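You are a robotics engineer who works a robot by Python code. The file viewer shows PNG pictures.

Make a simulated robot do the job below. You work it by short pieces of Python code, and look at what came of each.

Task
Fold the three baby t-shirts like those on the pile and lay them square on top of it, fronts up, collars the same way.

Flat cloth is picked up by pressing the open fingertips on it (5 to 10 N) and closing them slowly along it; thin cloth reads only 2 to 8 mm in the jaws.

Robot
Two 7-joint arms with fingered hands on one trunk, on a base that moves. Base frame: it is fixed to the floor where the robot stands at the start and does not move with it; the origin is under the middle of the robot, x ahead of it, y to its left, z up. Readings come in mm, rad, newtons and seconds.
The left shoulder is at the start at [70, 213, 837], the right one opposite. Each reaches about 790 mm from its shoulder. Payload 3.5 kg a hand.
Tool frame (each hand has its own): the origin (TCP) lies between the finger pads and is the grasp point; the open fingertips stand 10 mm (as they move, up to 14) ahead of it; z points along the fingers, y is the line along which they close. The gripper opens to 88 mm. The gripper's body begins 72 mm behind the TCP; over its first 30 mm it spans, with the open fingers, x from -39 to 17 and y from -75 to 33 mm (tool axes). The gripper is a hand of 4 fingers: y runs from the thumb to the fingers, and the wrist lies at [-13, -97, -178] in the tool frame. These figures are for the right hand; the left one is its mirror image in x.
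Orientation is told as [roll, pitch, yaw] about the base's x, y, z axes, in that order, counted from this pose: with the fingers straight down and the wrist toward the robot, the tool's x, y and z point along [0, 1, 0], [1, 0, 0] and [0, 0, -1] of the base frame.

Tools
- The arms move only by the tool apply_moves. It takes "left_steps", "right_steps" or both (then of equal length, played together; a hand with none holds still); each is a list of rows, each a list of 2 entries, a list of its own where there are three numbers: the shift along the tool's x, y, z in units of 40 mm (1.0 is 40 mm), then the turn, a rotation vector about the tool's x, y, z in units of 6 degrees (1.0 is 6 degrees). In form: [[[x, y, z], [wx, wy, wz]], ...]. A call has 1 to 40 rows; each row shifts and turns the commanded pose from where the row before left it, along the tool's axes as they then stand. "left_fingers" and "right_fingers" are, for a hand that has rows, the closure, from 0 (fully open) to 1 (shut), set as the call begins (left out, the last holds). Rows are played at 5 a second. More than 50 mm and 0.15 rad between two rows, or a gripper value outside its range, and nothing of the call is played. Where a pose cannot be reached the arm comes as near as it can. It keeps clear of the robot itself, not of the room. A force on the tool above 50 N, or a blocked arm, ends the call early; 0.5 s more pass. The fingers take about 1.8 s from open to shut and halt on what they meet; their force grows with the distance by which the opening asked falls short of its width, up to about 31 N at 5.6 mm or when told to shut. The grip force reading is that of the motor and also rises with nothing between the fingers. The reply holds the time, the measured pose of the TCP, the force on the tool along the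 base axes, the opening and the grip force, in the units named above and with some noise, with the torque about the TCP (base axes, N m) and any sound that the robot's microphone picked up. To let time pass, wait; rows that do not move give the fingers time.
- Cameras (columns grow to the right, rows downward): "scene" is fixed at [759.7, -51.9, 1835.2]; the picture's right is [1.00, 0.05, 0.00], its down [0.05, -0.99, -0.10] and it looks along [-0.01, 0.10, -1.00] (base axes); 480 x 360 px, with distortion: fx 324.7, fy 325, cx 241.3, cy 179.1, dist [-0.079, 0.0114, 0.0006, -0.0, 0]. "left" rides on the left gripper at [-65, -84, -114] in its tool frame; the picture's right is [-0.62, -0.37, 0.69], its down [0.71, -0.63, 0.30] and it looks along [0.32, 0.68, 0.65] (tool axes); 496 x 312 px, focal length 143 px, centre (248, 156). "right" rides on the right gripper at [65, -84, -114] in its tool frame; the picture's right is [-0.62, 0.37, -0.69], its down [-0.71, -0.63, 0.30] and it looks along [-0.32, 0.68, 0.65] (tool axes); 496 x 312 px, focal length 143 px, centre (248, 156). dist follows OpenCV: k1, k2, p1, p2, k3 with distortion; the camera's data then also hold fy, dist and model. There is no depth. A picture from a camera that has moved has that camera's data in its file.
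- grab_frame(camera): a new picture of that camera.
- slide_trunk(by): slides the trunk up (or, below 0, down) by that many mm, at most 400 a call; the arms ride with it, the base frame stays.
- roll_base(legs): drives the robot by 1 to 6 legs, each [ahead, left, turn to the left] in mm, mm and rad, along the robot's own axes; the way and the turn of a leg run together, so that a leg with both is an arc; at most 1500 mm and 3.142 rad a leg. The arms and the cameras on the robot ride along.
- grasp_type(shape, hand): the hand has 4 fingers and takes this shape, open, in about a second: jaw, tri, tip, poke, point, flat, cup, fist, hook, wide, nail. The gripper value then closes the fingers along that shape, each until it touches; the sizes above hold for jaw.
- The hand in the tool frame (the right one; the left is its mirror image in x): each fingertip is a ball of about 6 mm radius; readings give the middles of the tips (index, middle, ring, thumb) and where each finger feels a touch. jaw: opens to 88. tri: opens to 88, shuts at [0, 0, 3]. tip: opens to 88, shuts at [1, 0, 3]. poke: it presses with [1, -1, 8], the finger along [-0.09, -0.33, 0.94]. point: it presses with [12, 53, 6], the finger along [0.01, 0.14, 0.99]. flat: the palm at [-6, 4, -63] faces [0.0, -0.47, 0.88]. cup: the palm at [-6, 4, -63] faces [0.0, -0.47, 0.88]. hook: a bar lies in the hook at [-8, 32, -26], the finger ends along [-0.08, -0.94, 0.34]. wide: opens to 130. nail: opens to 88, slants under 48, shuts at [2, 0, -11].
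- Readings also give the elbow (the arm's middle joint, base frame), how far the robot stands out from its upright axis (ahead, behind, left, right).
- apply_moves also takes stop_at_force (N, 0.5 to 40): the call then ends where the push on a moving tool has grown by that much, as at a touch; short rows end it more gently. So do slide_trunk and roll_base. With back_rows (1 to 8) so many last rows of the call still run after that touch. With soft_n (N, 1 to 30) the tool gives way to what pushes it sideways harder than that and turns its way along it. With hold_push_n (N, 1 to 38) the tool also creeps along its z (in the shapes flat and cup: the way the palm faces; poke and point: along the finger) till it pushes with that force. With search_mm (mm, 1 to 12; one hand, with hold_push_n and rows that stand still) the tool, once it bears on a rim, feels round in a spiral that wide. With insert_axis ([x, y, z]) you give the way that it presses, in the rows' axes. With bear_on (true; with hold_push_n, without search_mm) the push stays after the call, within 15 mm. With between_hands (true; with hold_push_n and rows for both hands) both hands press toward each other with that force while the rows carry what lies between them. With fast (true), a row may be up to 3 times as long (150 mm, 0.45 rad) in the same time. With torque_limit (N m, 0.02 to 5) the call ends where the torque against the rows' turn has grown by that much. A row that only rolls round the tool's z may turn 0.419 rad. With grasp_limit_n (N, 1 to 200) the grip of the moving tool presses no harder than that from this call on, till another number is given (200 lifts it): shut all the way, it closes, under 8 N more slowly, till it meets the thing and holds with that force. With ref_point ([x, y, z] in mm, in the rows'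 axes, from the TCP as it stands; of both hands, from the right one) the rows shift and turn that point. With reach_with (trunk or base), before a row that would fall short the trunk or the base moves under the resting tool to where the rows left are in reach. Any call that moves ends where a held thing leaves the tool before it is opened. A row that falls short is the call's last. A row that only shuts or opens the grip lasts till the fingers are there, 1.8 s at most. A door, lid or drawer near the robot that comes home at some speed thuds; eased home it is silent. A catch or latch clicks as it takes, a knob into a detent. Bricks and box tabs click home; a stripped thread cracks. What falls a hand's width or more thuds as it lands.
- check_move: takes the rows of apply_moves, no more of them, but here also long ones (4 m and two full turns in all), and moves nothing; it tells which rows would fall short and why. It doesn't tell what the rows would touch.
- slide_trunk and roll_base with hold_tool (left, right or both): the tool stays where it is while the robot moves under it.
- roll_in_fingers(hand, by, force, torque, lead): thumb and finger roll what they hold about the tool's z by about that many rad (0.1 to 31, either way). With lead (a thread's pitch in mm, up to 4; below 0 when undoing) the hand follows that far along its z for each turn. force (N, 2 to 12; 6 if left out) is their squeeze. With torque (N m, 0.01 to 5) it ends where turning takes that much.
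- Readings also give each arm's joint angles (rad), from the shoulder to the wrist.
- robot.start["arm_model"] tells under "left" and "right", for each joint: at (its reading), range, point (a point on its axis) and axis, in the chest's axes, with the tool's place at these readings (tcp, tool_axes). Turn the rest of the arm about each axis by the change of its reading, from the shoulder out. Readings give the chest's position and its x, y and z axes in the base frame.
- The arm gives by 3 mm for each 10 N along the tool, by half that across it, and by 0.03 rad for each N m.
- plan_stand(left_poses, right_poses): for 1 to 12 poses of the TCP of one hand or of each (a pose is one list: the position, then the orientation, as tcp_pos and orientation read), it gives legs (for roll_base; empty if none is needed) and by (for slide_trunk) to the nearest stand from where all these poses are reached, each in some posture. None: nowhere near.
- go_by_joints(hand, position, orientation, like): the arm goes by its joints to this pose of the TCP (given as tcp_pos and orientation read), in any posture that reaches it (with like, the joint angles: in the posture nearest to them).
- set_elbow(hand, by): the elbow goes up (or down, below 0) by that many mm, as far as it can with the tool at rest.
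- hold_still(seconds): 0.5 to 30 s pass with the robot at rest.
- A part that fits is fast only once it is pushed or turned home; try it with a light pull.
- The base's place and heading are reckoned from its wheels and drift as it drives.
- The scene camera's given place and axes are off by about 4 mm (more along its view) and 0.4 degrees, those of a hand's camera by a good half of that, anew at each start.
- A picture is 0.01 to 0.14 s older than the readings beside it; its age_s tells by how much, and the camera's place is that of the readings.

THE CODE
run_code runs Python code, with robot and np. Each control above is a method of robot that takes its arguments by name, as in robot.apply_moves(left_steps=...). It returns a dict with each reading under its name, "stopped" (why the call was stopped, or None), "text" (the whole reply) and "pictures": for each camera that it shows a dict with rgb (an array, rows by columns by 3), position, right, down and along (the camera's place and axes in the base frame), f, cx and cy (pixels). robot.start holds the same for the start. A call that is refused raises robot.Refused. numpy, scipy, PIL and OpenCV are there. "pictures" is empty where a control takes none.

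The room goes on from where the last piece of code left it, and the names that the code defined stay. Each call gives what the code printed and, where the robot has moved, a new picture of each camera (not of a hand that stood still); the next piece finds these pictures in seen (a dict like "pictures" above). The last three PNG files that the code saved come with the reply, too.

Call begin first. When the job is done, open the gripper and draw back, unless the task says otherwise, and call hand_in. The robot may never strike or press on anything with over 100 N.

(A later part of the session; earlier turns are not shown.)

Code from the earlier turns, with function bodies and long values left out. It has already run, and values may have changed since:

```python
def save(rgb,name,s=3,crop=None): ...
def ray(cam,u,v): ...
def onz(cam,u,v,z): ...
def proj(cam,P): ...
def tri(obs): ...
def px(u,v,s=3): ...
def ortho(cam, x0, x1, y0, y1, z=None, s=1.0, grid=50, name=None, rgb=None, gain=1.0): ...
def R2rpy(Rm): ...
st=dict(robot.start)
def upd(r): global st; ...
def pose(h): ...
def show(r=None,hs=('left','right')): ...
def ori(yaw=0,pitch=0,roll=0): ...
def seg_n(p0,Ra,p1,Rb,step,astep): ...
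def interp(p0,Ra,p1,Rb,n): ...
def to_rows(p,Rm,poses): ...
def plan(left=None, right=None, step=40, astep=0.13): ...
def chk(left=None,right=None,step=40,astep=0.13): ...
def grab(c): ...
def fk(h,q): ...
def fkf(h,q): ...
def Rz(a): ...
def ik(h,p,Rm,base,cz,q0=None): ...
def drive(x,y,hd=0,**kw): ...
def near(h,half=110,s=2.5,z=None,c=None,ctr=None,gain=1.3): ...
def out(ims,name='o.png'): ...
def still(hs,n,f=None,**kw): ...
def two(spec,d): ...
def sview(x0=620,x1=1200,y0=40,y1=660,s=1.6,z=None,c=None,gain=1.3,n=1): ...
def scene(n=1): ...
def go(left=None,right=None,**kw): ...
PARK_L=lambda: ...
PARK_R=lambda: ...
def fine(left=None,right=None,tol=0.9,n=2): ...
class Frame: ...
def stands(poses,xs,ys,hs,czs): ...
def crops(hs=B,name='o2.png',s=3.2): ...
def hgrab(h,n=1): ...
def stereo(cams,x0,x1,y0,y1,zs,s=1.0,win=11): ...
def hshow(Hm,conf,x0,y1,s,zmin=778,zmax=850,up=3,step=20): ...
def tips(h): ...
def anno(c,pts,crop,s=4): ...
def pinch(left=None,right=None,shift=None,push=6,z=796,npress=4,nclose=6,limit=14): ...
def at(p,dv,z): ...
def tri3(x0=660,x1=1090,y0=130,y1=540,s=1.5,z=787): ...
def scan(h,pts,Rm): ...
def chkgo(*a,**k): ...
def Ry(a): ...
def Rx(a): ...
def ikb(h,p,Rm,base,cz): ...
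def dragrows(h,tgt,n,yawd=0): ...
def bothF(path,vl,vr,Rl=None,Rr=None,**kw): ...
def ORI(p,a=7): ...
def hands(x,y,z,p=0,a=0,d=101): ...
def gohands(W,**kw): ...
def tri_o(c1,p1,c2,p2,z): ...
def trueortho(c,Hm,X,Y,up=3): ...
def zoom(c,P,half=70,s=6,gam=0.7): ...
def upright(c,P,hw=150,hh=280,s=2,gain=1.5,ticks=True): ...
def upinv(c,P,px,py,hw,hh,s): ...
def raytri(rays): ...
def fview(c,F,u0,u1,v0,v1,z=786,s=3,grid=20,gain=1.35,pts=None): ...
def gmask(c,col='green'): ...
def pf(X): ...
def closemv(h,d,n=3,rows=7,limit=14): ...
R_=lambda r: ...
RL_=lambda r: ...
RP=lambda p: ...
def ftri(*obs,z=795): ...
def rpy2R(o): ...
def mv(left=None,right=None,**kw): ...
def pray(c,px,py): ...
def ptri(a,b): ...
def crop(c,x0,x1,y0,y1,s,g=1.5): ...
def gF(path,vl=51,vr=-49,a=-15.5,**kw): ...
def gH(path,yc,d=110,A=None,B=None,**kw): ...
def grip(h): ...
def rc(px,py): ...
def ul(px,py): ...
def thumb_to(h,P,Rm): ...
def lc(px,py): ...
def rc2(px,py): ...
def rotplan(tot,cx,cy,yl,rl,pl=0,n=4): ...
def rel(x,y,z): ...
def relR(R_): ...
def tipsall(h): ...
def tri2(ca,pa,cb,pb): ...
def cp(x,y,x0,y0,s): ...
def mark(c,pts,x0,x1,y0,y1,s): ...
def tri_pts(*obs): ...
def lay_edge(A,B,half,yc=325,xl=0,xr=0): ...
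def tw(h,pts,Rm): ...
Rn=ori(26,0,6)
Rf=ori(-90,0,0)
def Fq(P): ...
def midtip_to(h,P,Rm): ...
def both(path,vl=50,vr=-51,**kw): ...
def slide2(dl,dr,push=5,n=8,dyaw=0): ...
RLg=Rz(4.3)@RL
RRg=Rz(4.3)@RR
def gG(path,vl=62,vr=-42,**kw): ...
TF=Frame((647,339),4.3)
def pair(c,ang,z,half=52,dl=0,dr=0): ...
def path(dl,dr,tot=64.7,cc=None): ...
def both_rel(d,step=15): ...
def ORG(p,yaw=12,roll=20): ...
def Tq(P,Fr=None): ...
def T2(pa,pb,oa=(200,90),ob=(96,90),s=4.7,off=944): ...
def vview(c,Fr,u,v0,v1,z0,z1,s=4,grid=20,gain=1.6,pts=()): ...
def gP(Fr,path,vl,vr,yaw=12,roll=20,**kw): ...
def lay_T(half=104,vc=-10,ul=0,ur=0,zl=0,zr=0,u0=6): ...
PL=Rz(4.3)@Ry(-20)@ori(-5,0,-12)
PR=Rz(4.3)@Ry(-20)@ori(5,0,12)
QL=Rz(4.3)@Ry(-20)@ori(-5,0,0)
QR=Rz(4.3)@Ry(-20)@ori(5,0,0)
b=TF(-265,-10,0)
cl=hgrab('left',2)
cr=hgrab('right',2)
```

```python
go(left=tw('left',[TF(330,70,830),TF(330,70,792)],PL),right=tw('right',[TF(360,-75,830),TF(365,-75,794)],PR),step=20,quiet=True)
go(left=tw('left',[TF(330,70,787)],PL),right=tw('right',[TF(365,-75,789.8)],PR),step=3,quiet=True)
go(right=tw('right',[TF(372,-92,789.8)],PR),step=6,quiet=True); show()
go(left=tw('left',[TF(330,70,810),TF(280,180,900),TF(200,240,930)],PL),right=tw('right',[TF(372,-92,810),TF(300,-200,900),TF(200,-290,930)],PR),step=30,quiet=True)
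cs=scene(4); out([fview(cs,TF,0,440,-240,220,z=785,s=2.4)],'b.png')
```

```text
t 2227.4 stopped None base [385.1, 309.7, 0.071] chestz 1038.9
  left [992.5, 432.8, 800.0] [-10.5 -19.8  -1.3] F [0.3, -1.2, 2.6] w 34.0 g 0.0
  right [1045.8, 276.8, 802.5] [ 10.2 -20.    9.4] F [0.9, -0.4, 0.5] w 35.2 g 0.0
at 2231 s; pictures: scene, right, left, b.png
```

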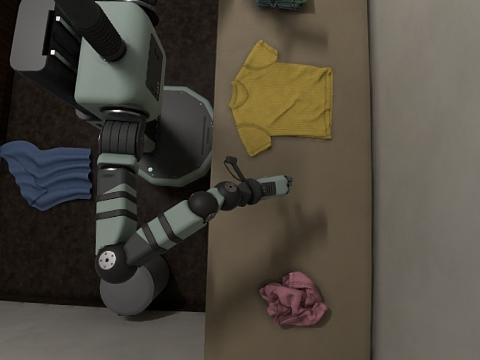

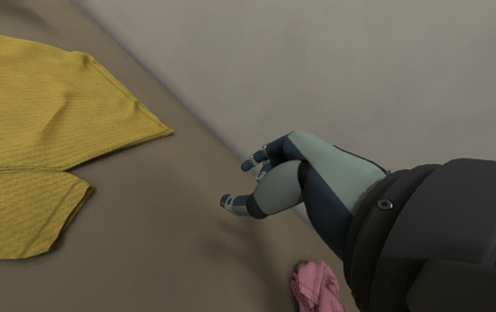

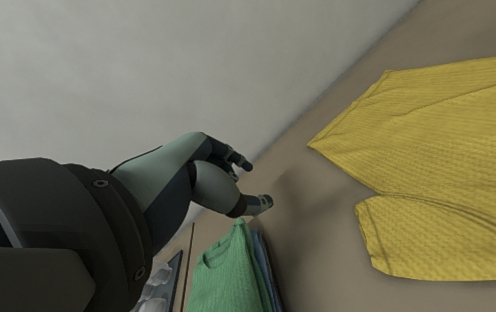

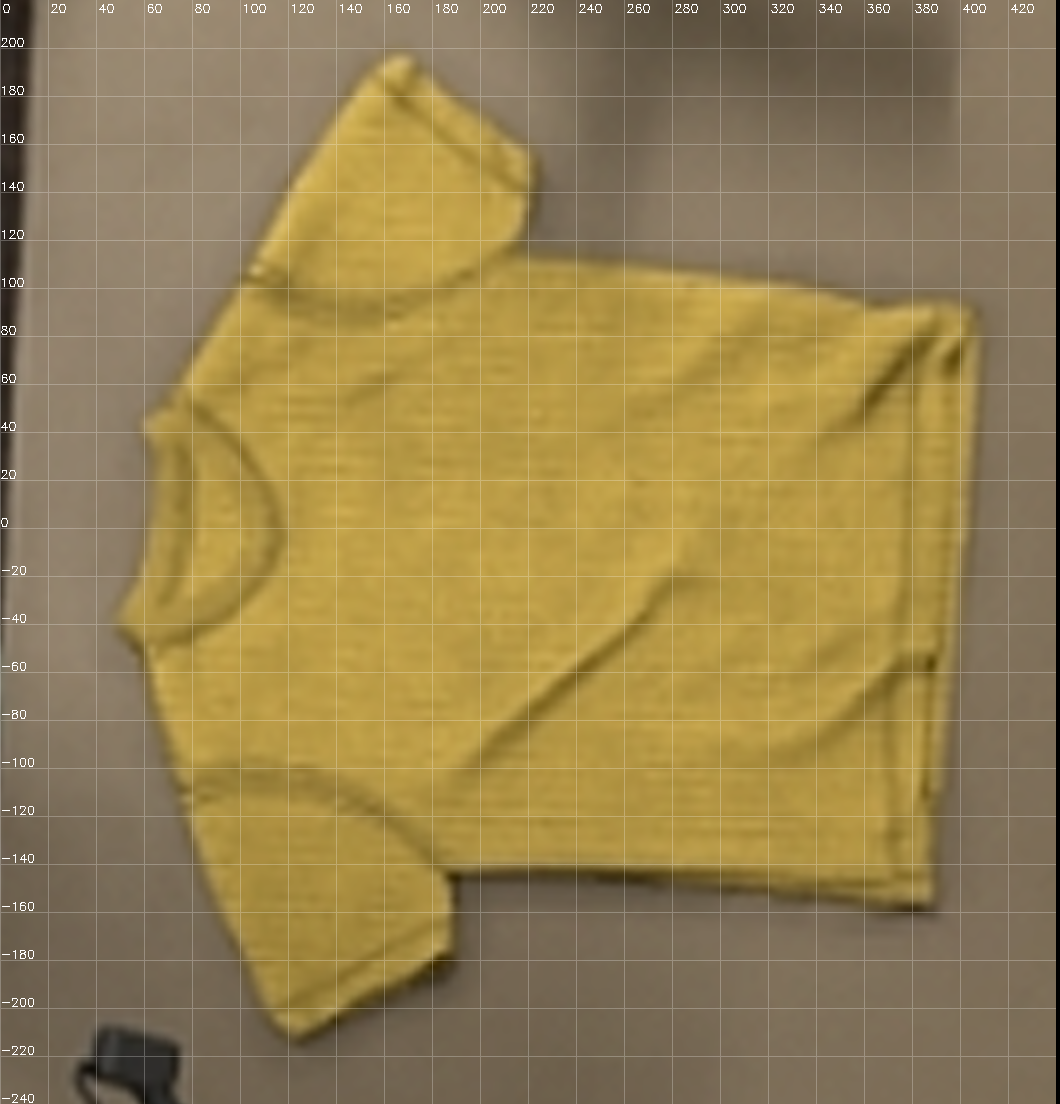

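```python
o=TF(46,10,0); FA=2.3; F=Frame((o[0],o[1]),FA)
def hover_side(side):
    global Rn,Rf
    if side=='left':
        b=F(-292,45,0); drive(b[0],b[1],FA+10)
        Rn=ori(FA-28,0,-6); Rf=ori(FA+88,0,0)
        go(left=[(F(126,175,890),Rn),(F(126,175,840),Rn)],right=[(F(270,-30,900),ori(FA+55,0,5)),(F(343,103,840),Rf)],step=35,quiet=True,lf=0.62,rf=0.74)
    else:
        b=F(-292,-10,0); drive(b[0],b[1],FA-11)
        Rn=ori(FA+28,0,6); Rf=ori(FA-88,0,0)
        go(left=[(F(250,20,900),ori(FA-48,0,-5)),(F(343,-103,840),Rf)],right=[(F(126,-175,880),Rn),(F(126,-175,840),Rn)],step=35,quiet=True,lf=0.74,rf=0.62)
    still(('left','right'),2); show()
    cl=hgrab('left',2); cr=hgrab('right',2)
    if side=='left': out([fview(cl,F,0,260,-80,240,z=785,s=3,pts=tips('left')),fview(cr,F,160,400,-140,180,z=785,s=3,pts=tips('right'))],'a.png')
    else: out([fview(cl,F,200,400,-200,100,z=785,s=3,pts=tips('left')),fview(cr,F,0,260,-240,80,z=785,s=3,pts=tips('right'))],'a.png')
go(left=[(F(126,175,920),RLg)],right=[(F(170,-170,920),RRg)],step=35,quiet=True)
hover_side('left')
```

```text
base [399.1, 386.1, 0.217] None
t 2238.9 stopped None base [399.1, 386.1, 0.217] chestz 1042.3
  left [810.8, 531.2, 840.1] [ -6.1   0.  -25.7] F [1.4, 0.7, -0.2] w 33.8 g 0.0
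  right [1030.7, 469.9, 839.7] [-0.2  0.3 90.4] F [-0.4, -0.9, 0.4] w 22.6 g 0.1
at 2239 s; pictures: scene, right, left, a.png
```

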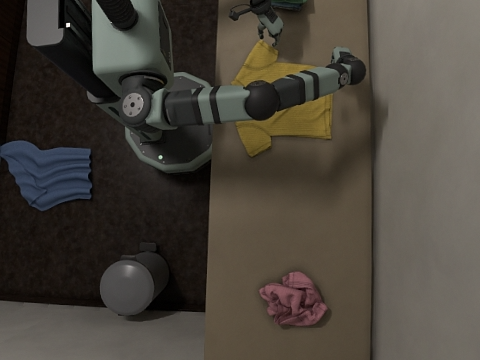

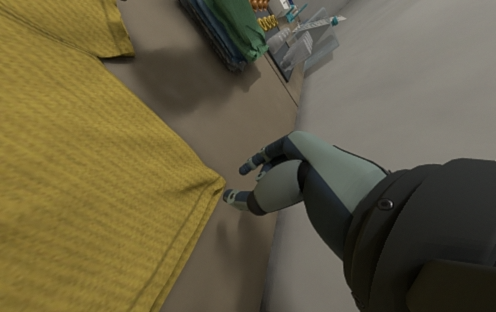

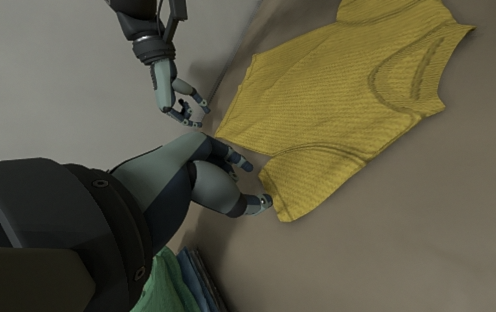

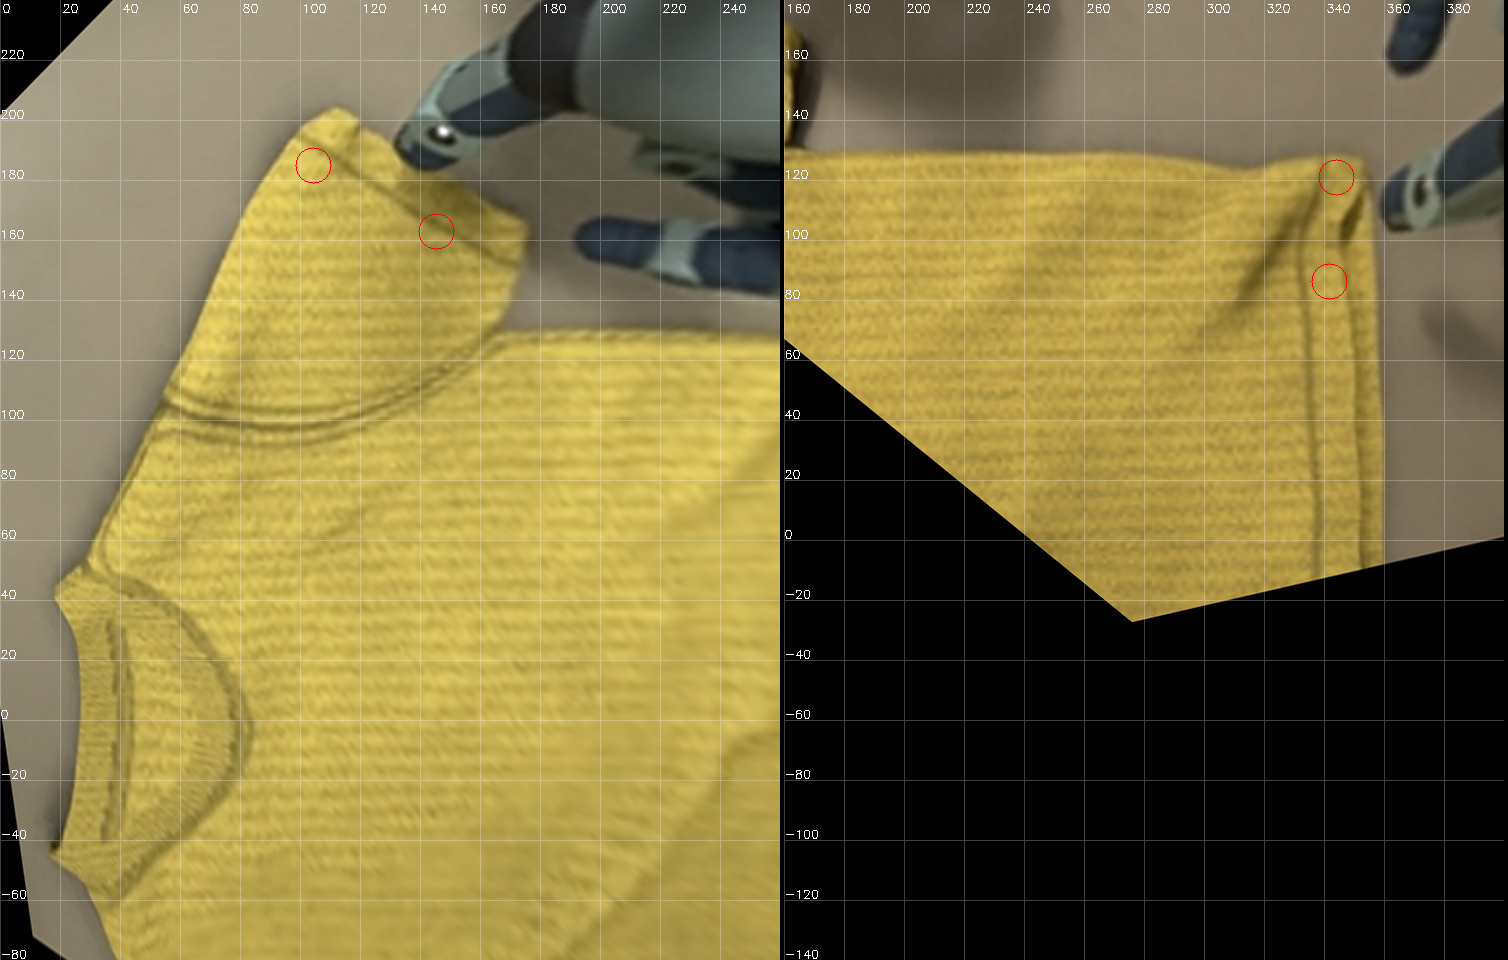

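```python
def side_fold(side,cuff,hem,send,hend,zs=805):
    s=1 if side=='left' else -1; near=side; far='right' if side=='left' else 'left'
    pinch(**{near:(F(cuff[0],cuff[1],0),Rn),far:(F(hem[0],hem[1],0),Rf)},push=6.5,z=794,limit=12)
    def Rn_(y): return ori(FA-s*y,0,-s*6)
    uc=cuff[0]-2; uh=hem[0]
    sl=[(abs(cuff[1])-14,815,28),(133,845,24),(77,875,20),(42,848,16),(send+6,818,12),(send,zs+3,12)]
    hm=[(abs(hem[1])-1,798),(abs(hem[1])-3,805),(87,820),(72,816),(hend+4,809),(hend,804)]
    go(**{near:[(F(uc,s*v,z),Rn_(y)) for v,z,y in sl],far:[(F(uh,s*v,z),Rf) for v,z in hm]},step=12,quiet=True)
    show(); print([st[h+'_fingertips'][::3] for h in ('left','right')])
    cl=hgrab('left',2); cr=hgrab('right',2); cs=scene(2)
    a,b=(cl,cr) if side=='left' else (cr,cl)
    out([fview(a,F,0,400,-140,140,z=788,s=2.4),fview(b,F,0,400,-140,140,z=786,s=2.4)],'a.png')
    out([fview(cs,F,-20,400,-160,140,z=787,s=2.4)],'b.png')
side_fold('left',(127,173),(339,103),10,59)
```

```text
t 2241.5 stopped None base [399.1, 386.2, 0.217] chestz 1041.4
  left [812.6, 528.5, 790.9] [ -5.7  -0.1 -25.6] F [0.0, 1.2, 7.4] w 33.7 g 0.1
  right [1026.9, 468.2, 790.6] [ 0.2 -0.2 90.6] F [-0.2, 0.0, 6.2] w 23.3 g 0.1
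t 2243.2 stopped None base [399.1, 386.2, 0.217] chestz 1041.3
  left [812.3, 529.1, 791.5] [ -5.7   0.  -25.6] F [-1.3, 0.8, 8.5] w 0.2 g 11.1
  right [1026.9, 468.6, 792.2] [ 0.2 -0.3 90.6] F [0.6, -1.5, 6.2] w 0.2 g 11.9
[[[-2.0, 2.8, 2.8], [-0.4, -10.0, 4.1]], [[2.9, 5.3, 3.7], [-0.2, -6.5, 4.7]]]
t 2249.0 stopped None base [399.1, 386.1, 0.217] chestz 1040.0
  left [816.3, 368.2, 804.5] [-5.8  0.  -9.9] F [0.4, -0.6, 0.6] w 0.2 g 12.5
  right [1027.8, 424.0, 799.7] [ 0.5  0.1 90.1] F [0.1, 0.4, -0.4] w 0.2 g 12.1
[[[-1.9, 2.1, 2.6], [0.1, -10.0, 3.4]], [[2.3, -2.4, 1.7], [-4.7, -0.6, 1.5]]]
at 2249 s; pictures: scene, right, left, a.png, b.png
```

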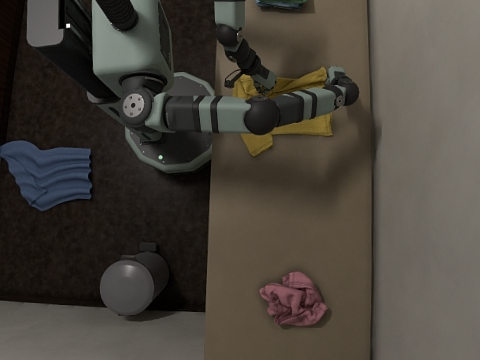

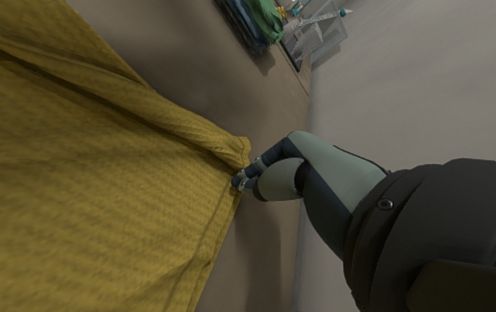

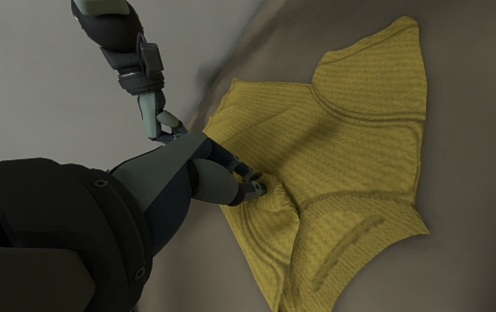

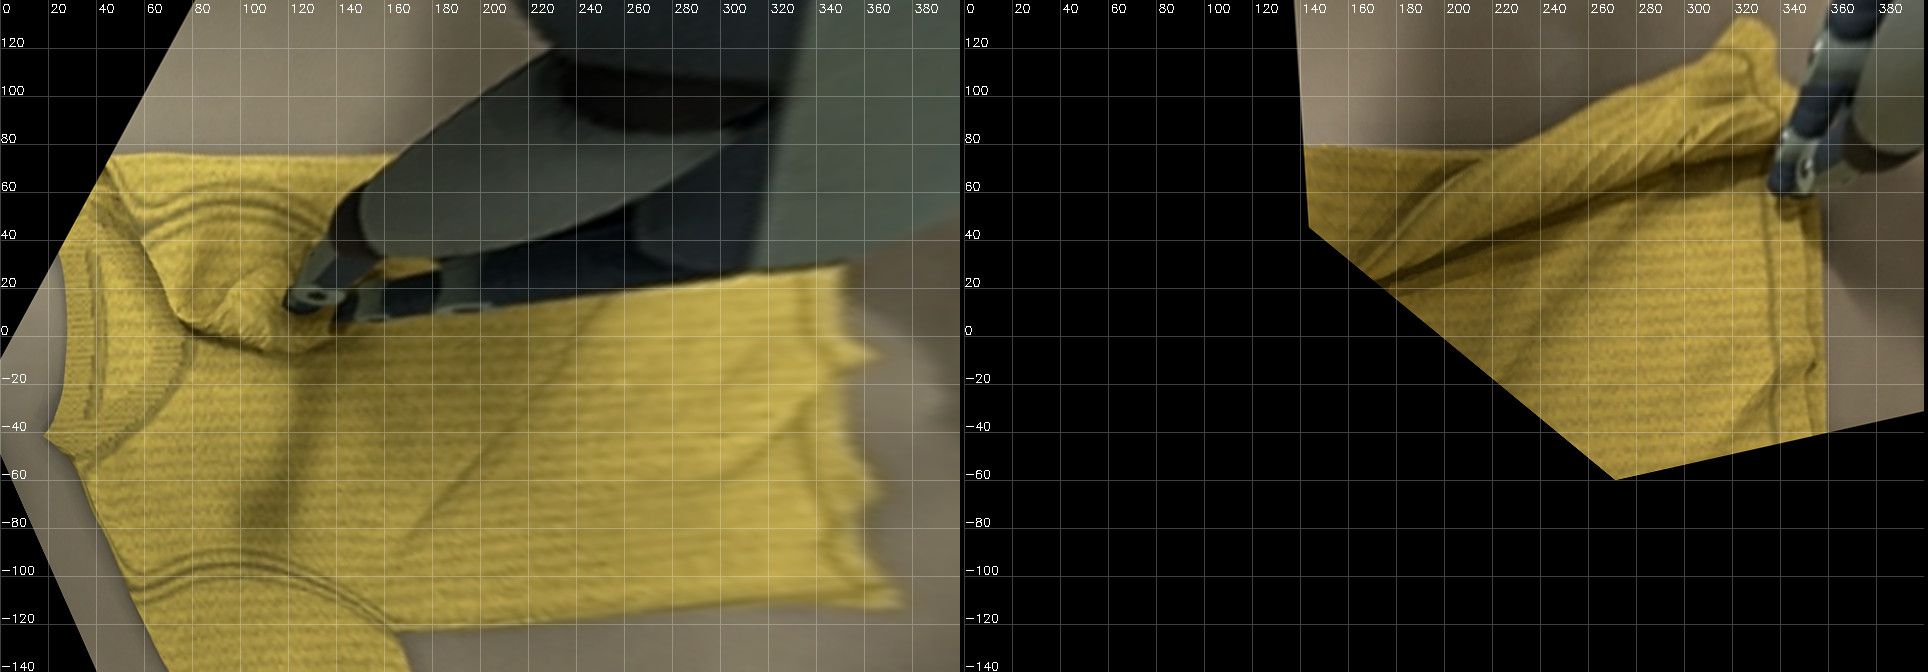

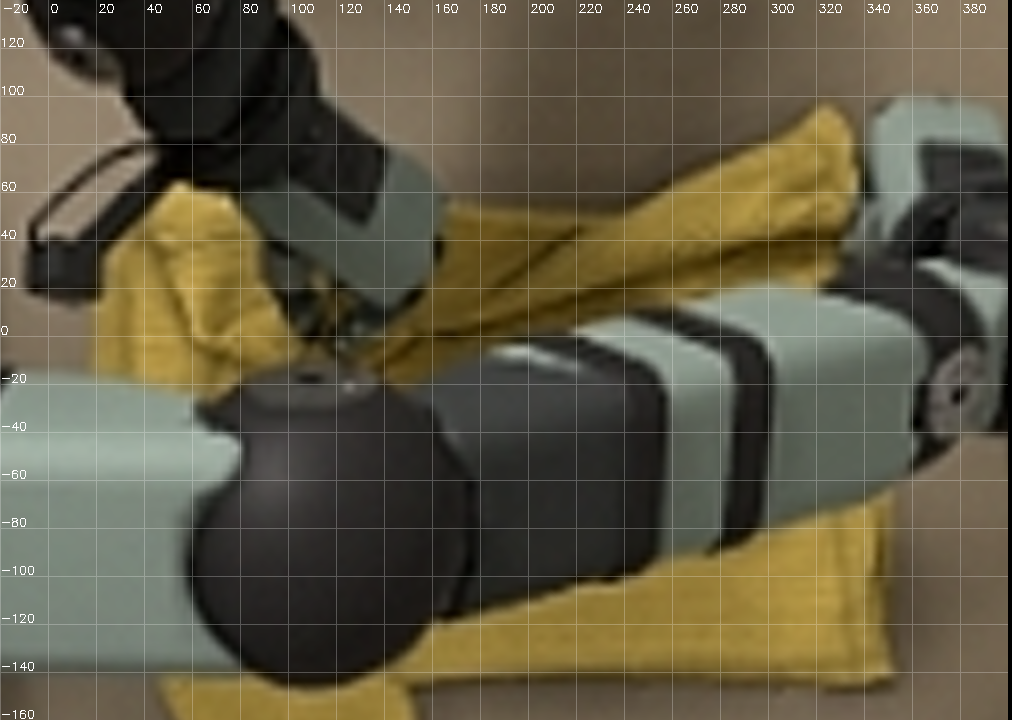

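```python
still(('right',),5,f=0.66)
go(right=[(F(339,59,825),Rf),(F(335,75,860),Rf)],step=15,quiet=True); show()
cl=hgrab('left',2); cr=hgrab('right',3)
out([crop(cr,70,290,60,260,4.5)],'a.png')
out([fview(cr,F,140,400,-20,180,z=z_,s=3.5,pts=tips('right')) for z_ in (786,805)],'b.png')
```

```text
t 2254.9 stopped None base [399.1, 386.1, 0.217] chestz 1040.0
  left [816.3, 368.2, 804.4] [-5.8  0.  -9.9] F [0.6, 0.0, -0.2] w 0.2 g 12.1
  right [1024.6, 442.8, 860.2] [-0.3  0.  90.1] F [2.0, -0.3, 1.0] w 29.7 g 0.1
at 2255 s; pictures: scene, right, a.png, b.png
```

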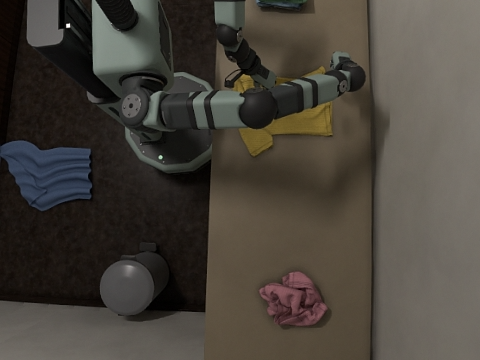

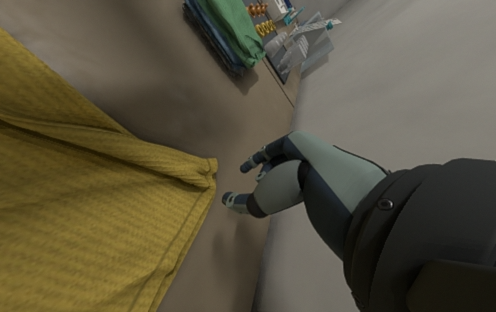

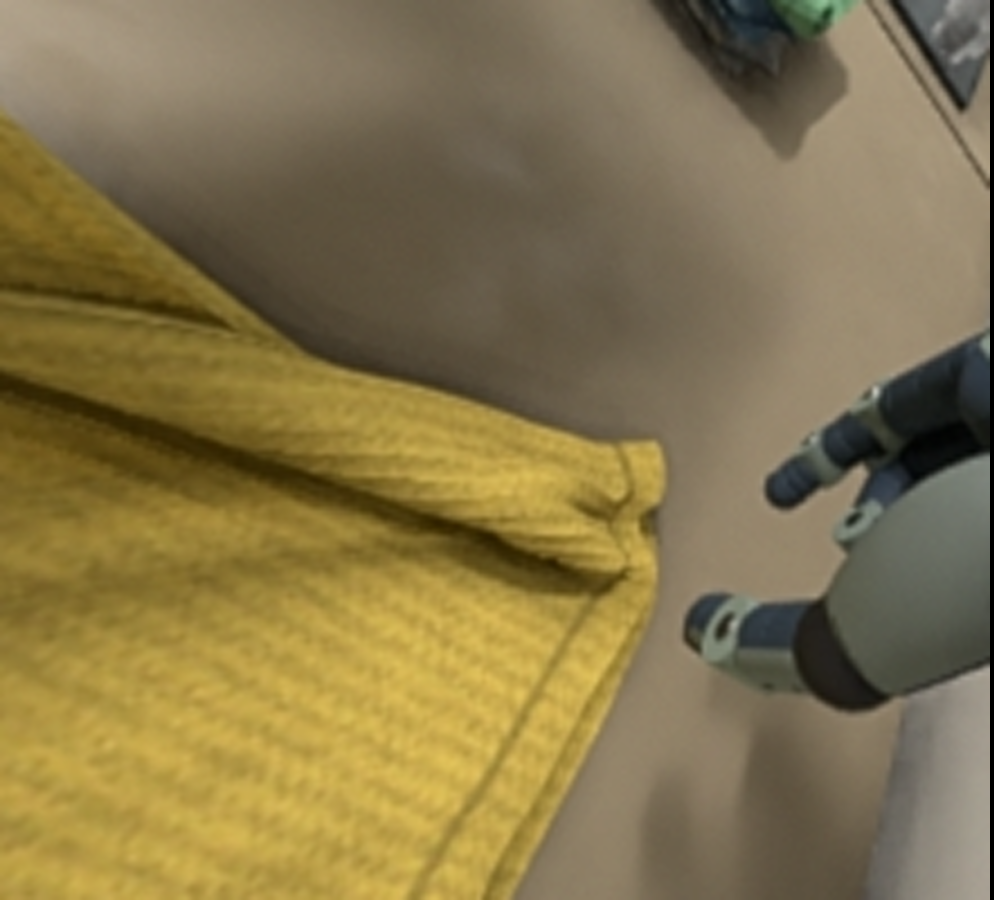

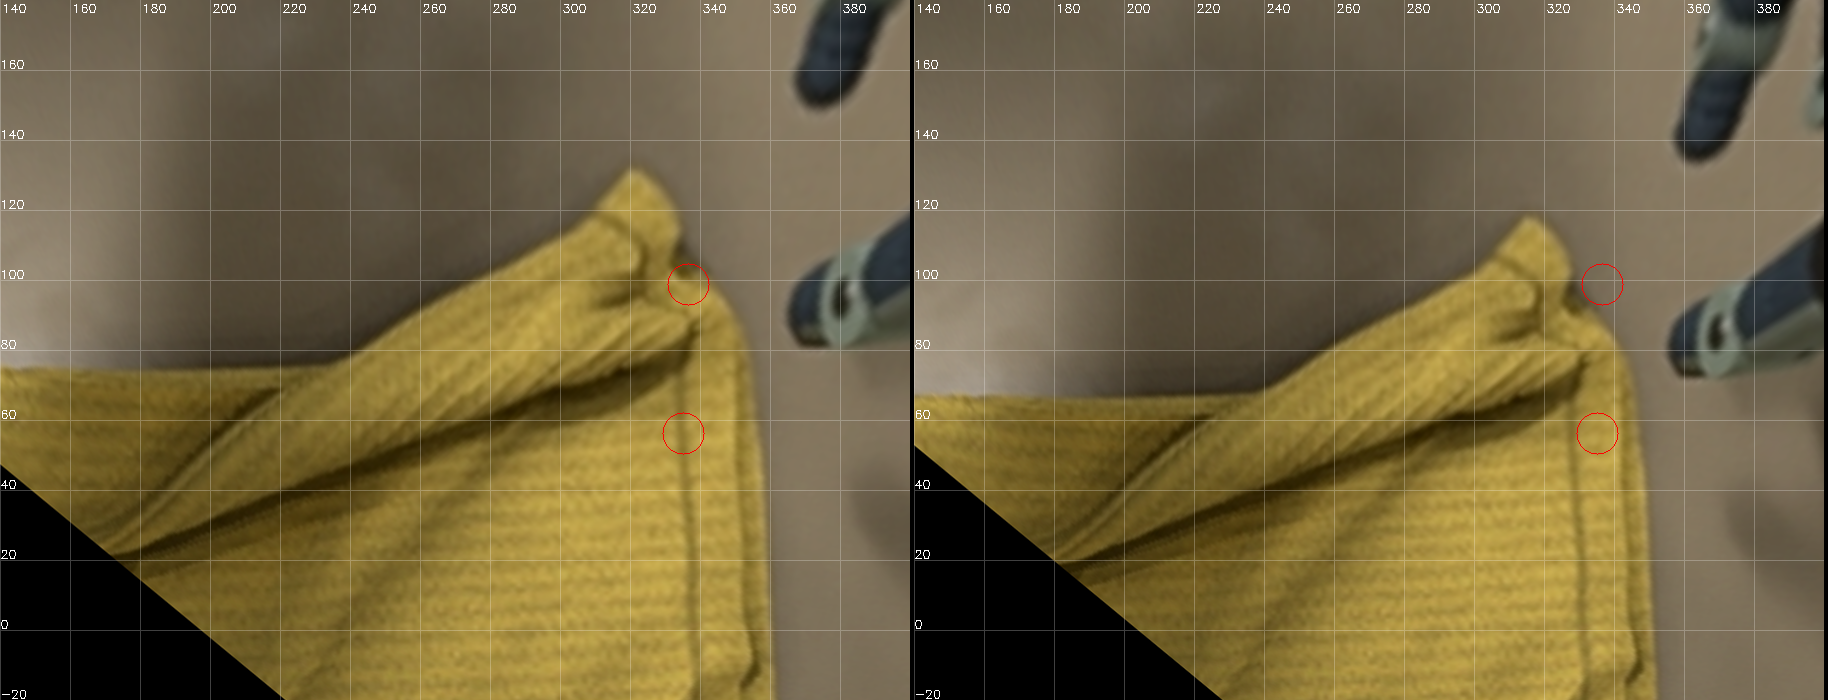

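```python
go(right=[(F(316,112,835),Rf)],step=20,quiet=True,rf=0.78)
pinch(right=(F(316,112,0),Rf),push=6,z=795,limit=12)
go(right=[(F(320,106,815),Rf),(F(332,85,832),Rf),(F(341,60,825),Rf),(F(344,44,808),Rf)],step=10,quiet=True); show()
print(st['right_fingertips'][::3])
cl=hgrab('left',2); cr=hgrab('right',3)
out([crop(cr,40,290,40,260,4)],'a.png')
out([fview(cr,F,140,400,-40,140,z=788,s=3.5,pts=tips('right'))],'b.png')
```

```text
t 2258.5 stopped None base [399.1, 386.1, 0.217] chestz 1040.4
  right [1003.6, 476.3, 791.1] [-0.2  0.1 90.4] F [-0.2, 0.0, 5.8] w 21.1 g 0.0
t 2260.2 stopped None base [399.1, 386.1, 0.217] chestz 1040.3
  right [1002.5, 475.9, 791.6] [-0.3  0.1 90.4] F [0.0, -2.5, 6.3] w 0.2 g 8.2
[[[1.5, 2.3, 3.2], [-0.2, -6.0, 3.8]]]
t 2263.4 stopped None base [399.1, 386.1, 0.217] chestz 1041.2
  left [815.4, 367.2, 804.6] [-5.8  0.  -9.9] F [-0.4, 0.9, 0.9] w 0.2 g 12.3
  right [1034.3, 410.6, 803.2] [ 0.   0.  90.1] F [0.0, 0.6, -0.7] w 0.2 g 11.9
[[2.5, -1.4, 1.9], [-4.1, -4.0, 0.9]]
at 2264 s; pictures: scene, right, a.png, b.png
```

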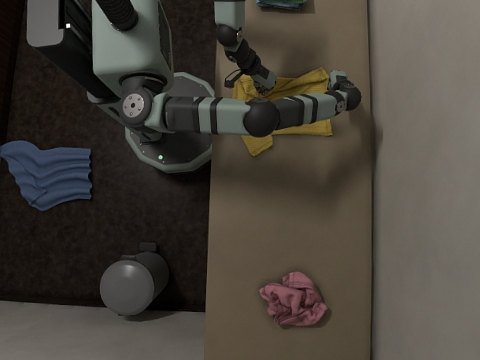

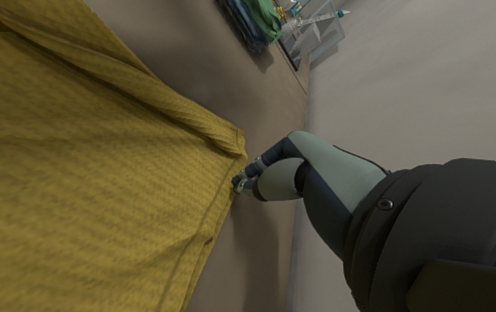

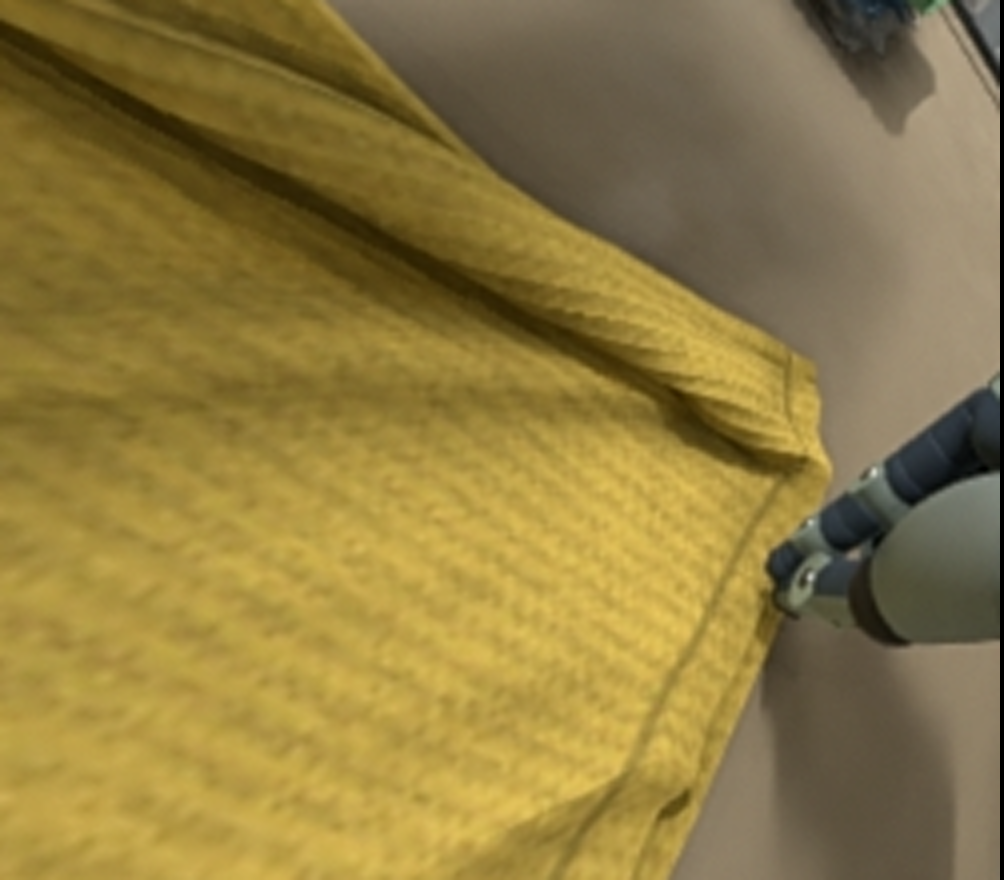

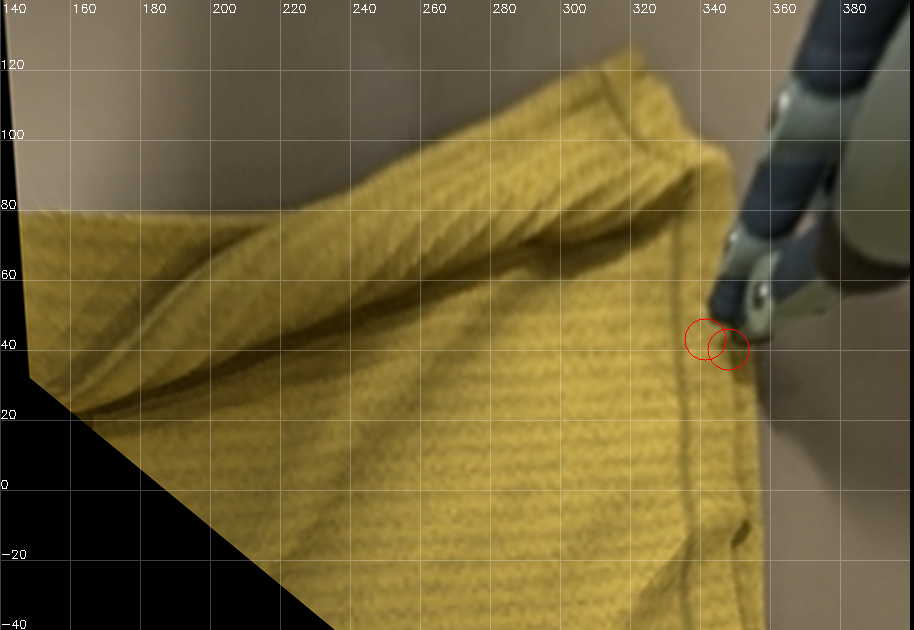

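```python
still(('right',),4,f=0.7)
go(right=[(F(340,50,830),Rf),(F(315,100,850),Rf)],step=20,quiet=True)
upd(robot.grasp_type(shape='tri',hand='right'))
go(right=[(F(308,97,830),Rf)],step=20,quiet=True,rf=0.72); still(('right',),5)
print(st['right_fingertips'])
cr=hgrab('right',3)
out([fview(cr,F,220,400,20,160,z=790,s=5,pts=tips('right'))],'b.png')
```

```text
[[6.6, 19.1, 3.9], [-6.3, 17.6, 3.3], [-20.6, -6.1, -45.9], [0.1, -19.3, 2.6]]
at 2272 s; pictures: scene, right, b.png
```

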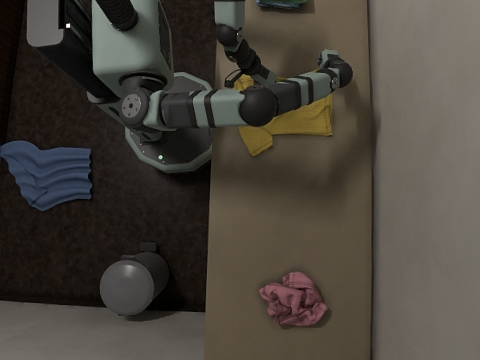

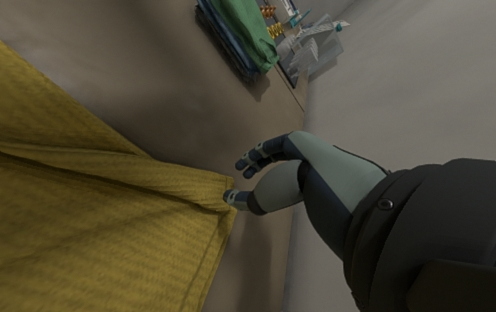

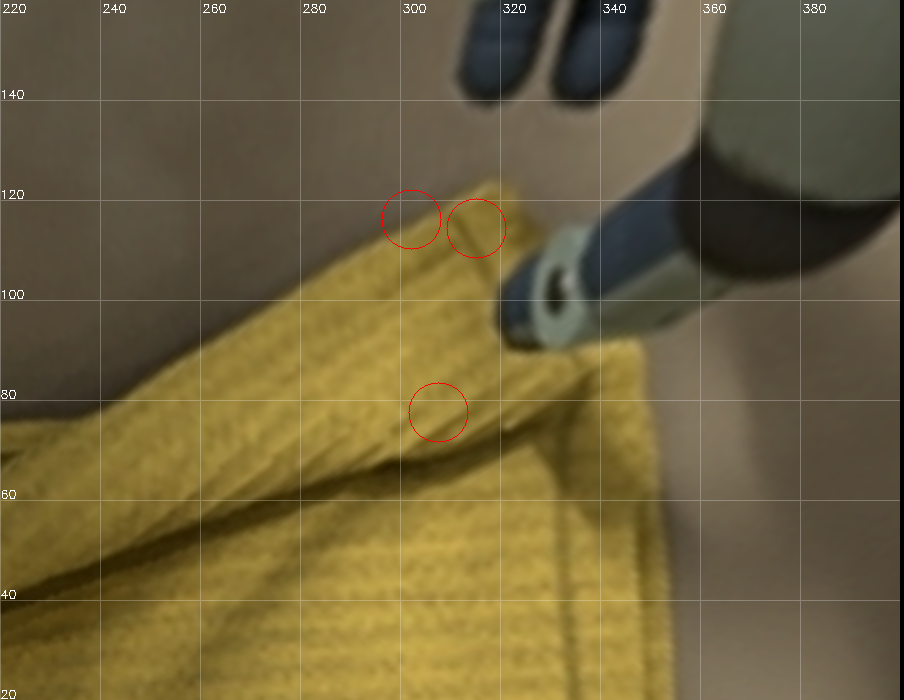

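```python
Rf2=ori(FA+108,0,0)
go(right=[(F(314,98,825),Rf2)],step=20,quiet=True,rf=0.78); still(('right',),3)
pinch(right=(F(314,98,0),Rf2),push=7.5,z=795,limit=14)
go(right=[(F(318,95,812),Rf2),(F(326,84,828),ori(FA+100,0,0))],step=10,quiet=True); show(hs=('right',))
print(st['right_fingertips'])
cr=hgrab('right',3)
out([crop(cr,40,290,40,260,4)],'a.png')
```

```text
t 2276.2 stopped None base [399.1, 386.1, 0.217] chestz 1040.4
  right [1001.4, 463.8, 791.9] [-4.000e-01 -1.000e-01  1.101e+02] F [-1.2, 0.4, 7.3] w 18.2 g 0.1
t 2277.8 stopped None base [399.1, 386.1, 0.217] chestz 1040.3
  right [1001.3, 463.7, 792.2] [-4.000e-01 -1.000e-01  1.101e+02] F [-1.1, -1.7, 8.1] w 0.0 g 14.0
[[[5.7, 1.6, 3.6], [-2.0, -7.7, 2.7]]]
t 2279.6 stopped None base [399.1, 386.1, 0.217] chestz 1039.8
  right [1013.1, 447.3, 823.8] [ 3.000e-01 -1.000e-01  1.026e+02] F [-0.1, -0.2, -0.4] w 0.0 g 14.0
[[1.7, 2.4, 3.4], [-10.1, 2.2, 3.6], [-21.5, -3.5, -54.4], [-1.7, -5.8, 2.6]]
at 2280 s; pictures: scene, right, a.png
```

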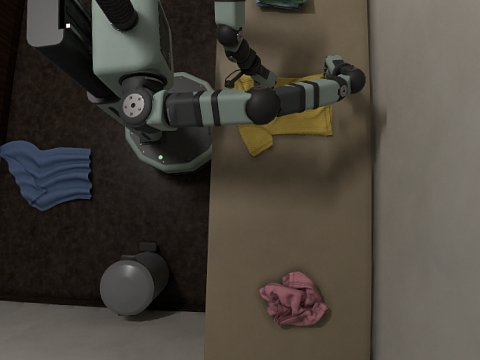

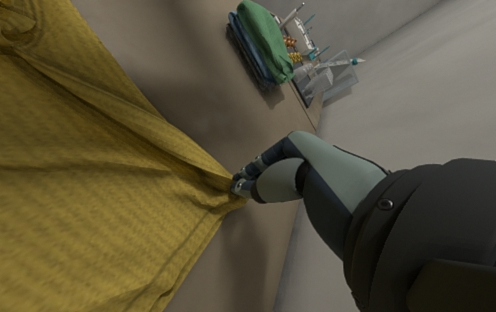

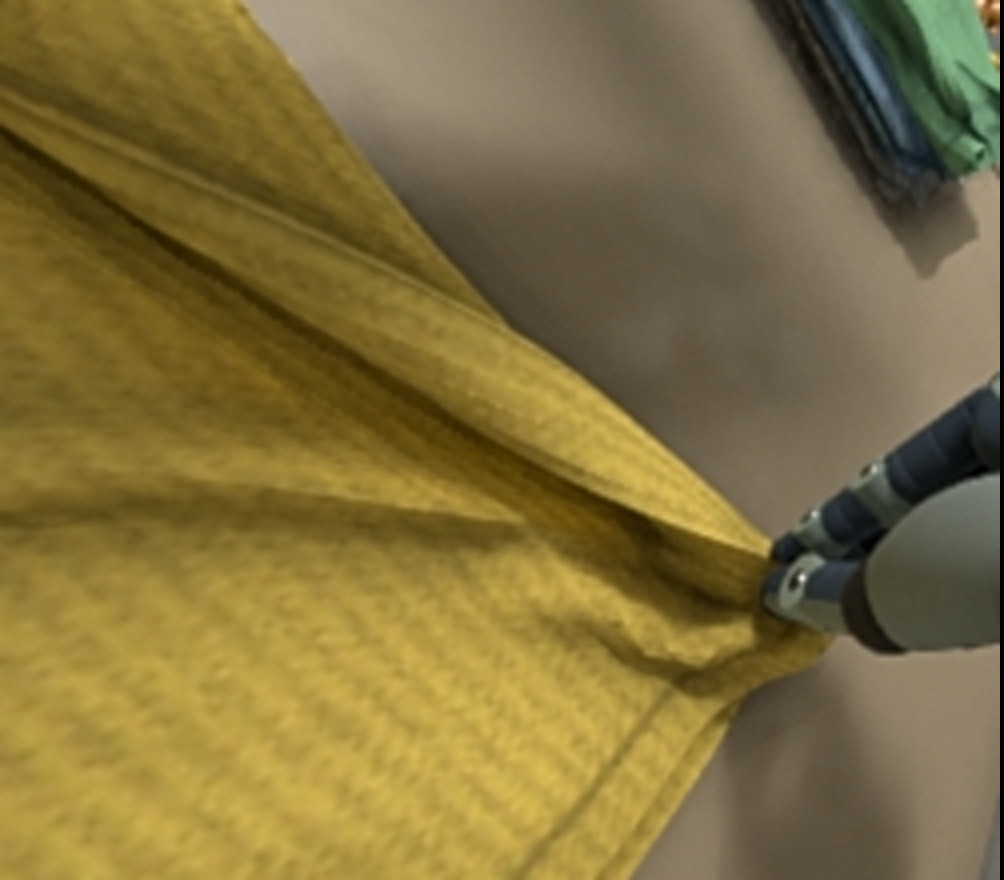

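```python
go(right=[(F(335,70,818),ori(FA+92,0,0)),(F(338,62,806),Rf)],step=8,quiet=True); show(hs=('right',))
cr=hgrab('right',3); cs=scene(2)
out([crop(cr,40,290,40,260,4)],'a.png')
out([fview(cr,F,140,400,-40,140,z=787,s=3.5,pts=tips('right')),fview(cs,F,140,400,-60,120,z=787,s=3.5)],'b.png')
```

```text
t 2280.9 stopped None base [399.1, 386.1, 0.217] chestz 1039.8
  right [1029.2, 427.9, 806.1] [-0.2  0.2 90.4] F [-0.7, -0.5, 0.1] w 0.0 g 14.2
at 2281 s; pictures: scene, right, a.png, b.png
```

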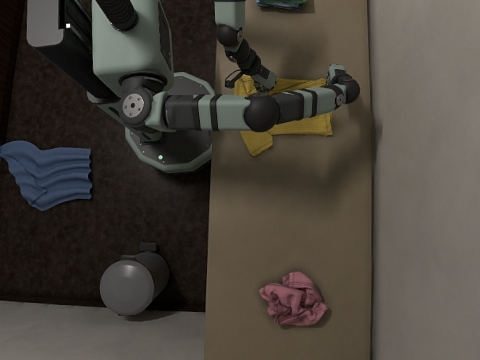

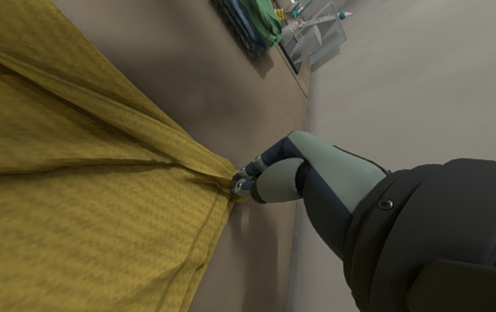

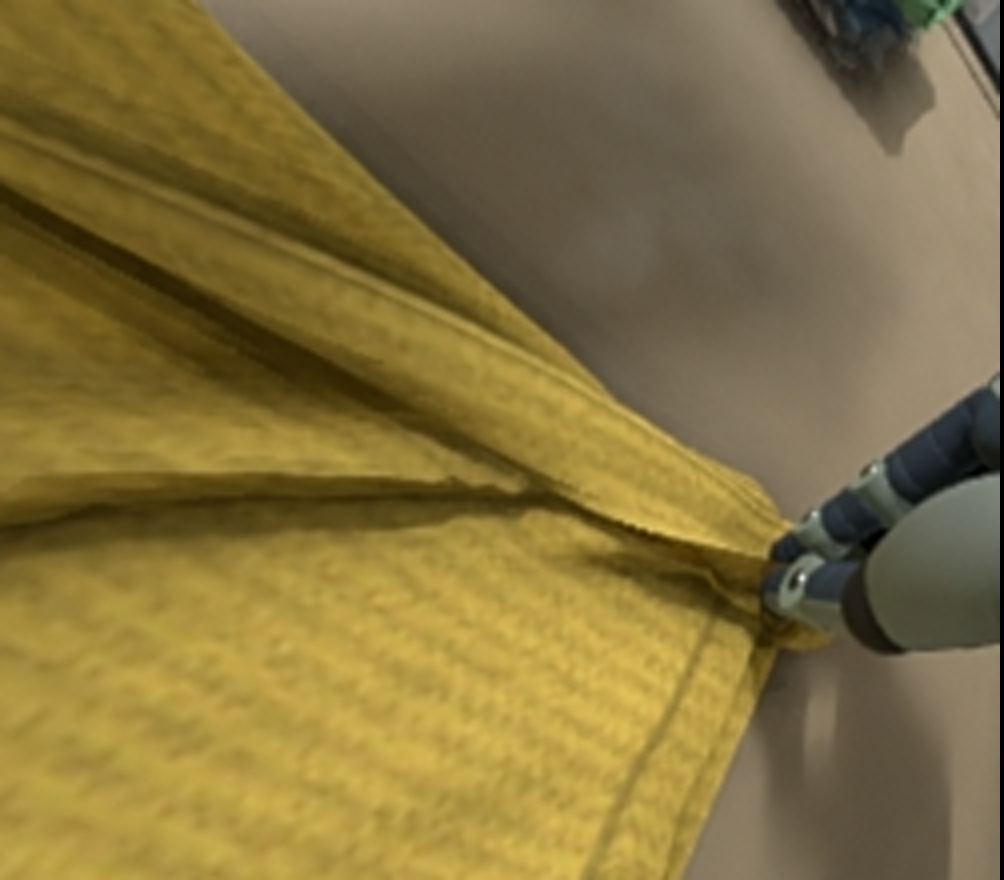

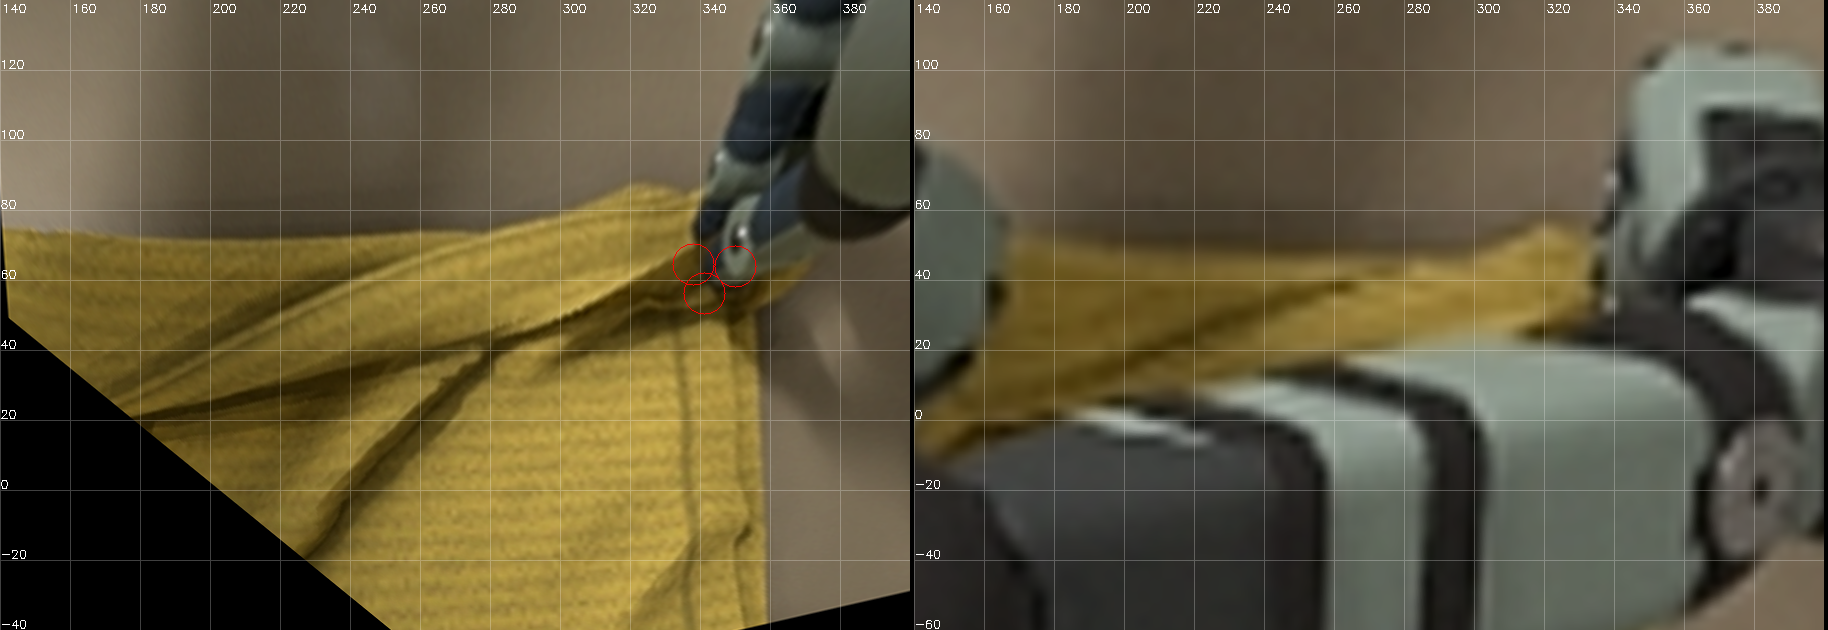

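```python
still(('right',),5,f=0.7)
go(right=[(F(338,62,825),Rf),(F(335,62,860),Rf)],step=15,quiet=True)
upd(robot.grasp_type(shape='tip',hand='right')); still(('right',),5,f=0.6)
cr=hgrab('right',3)
out([crop(cr,40,290,40,260,4)],'a.png')
out([fview(cr,F,140,400,-40,140,z=z_,s=3.5) for z_ in (787,802)],'b.png')
```

```text
at 2287 s; pictures: scene, right, a.png, b.png
```

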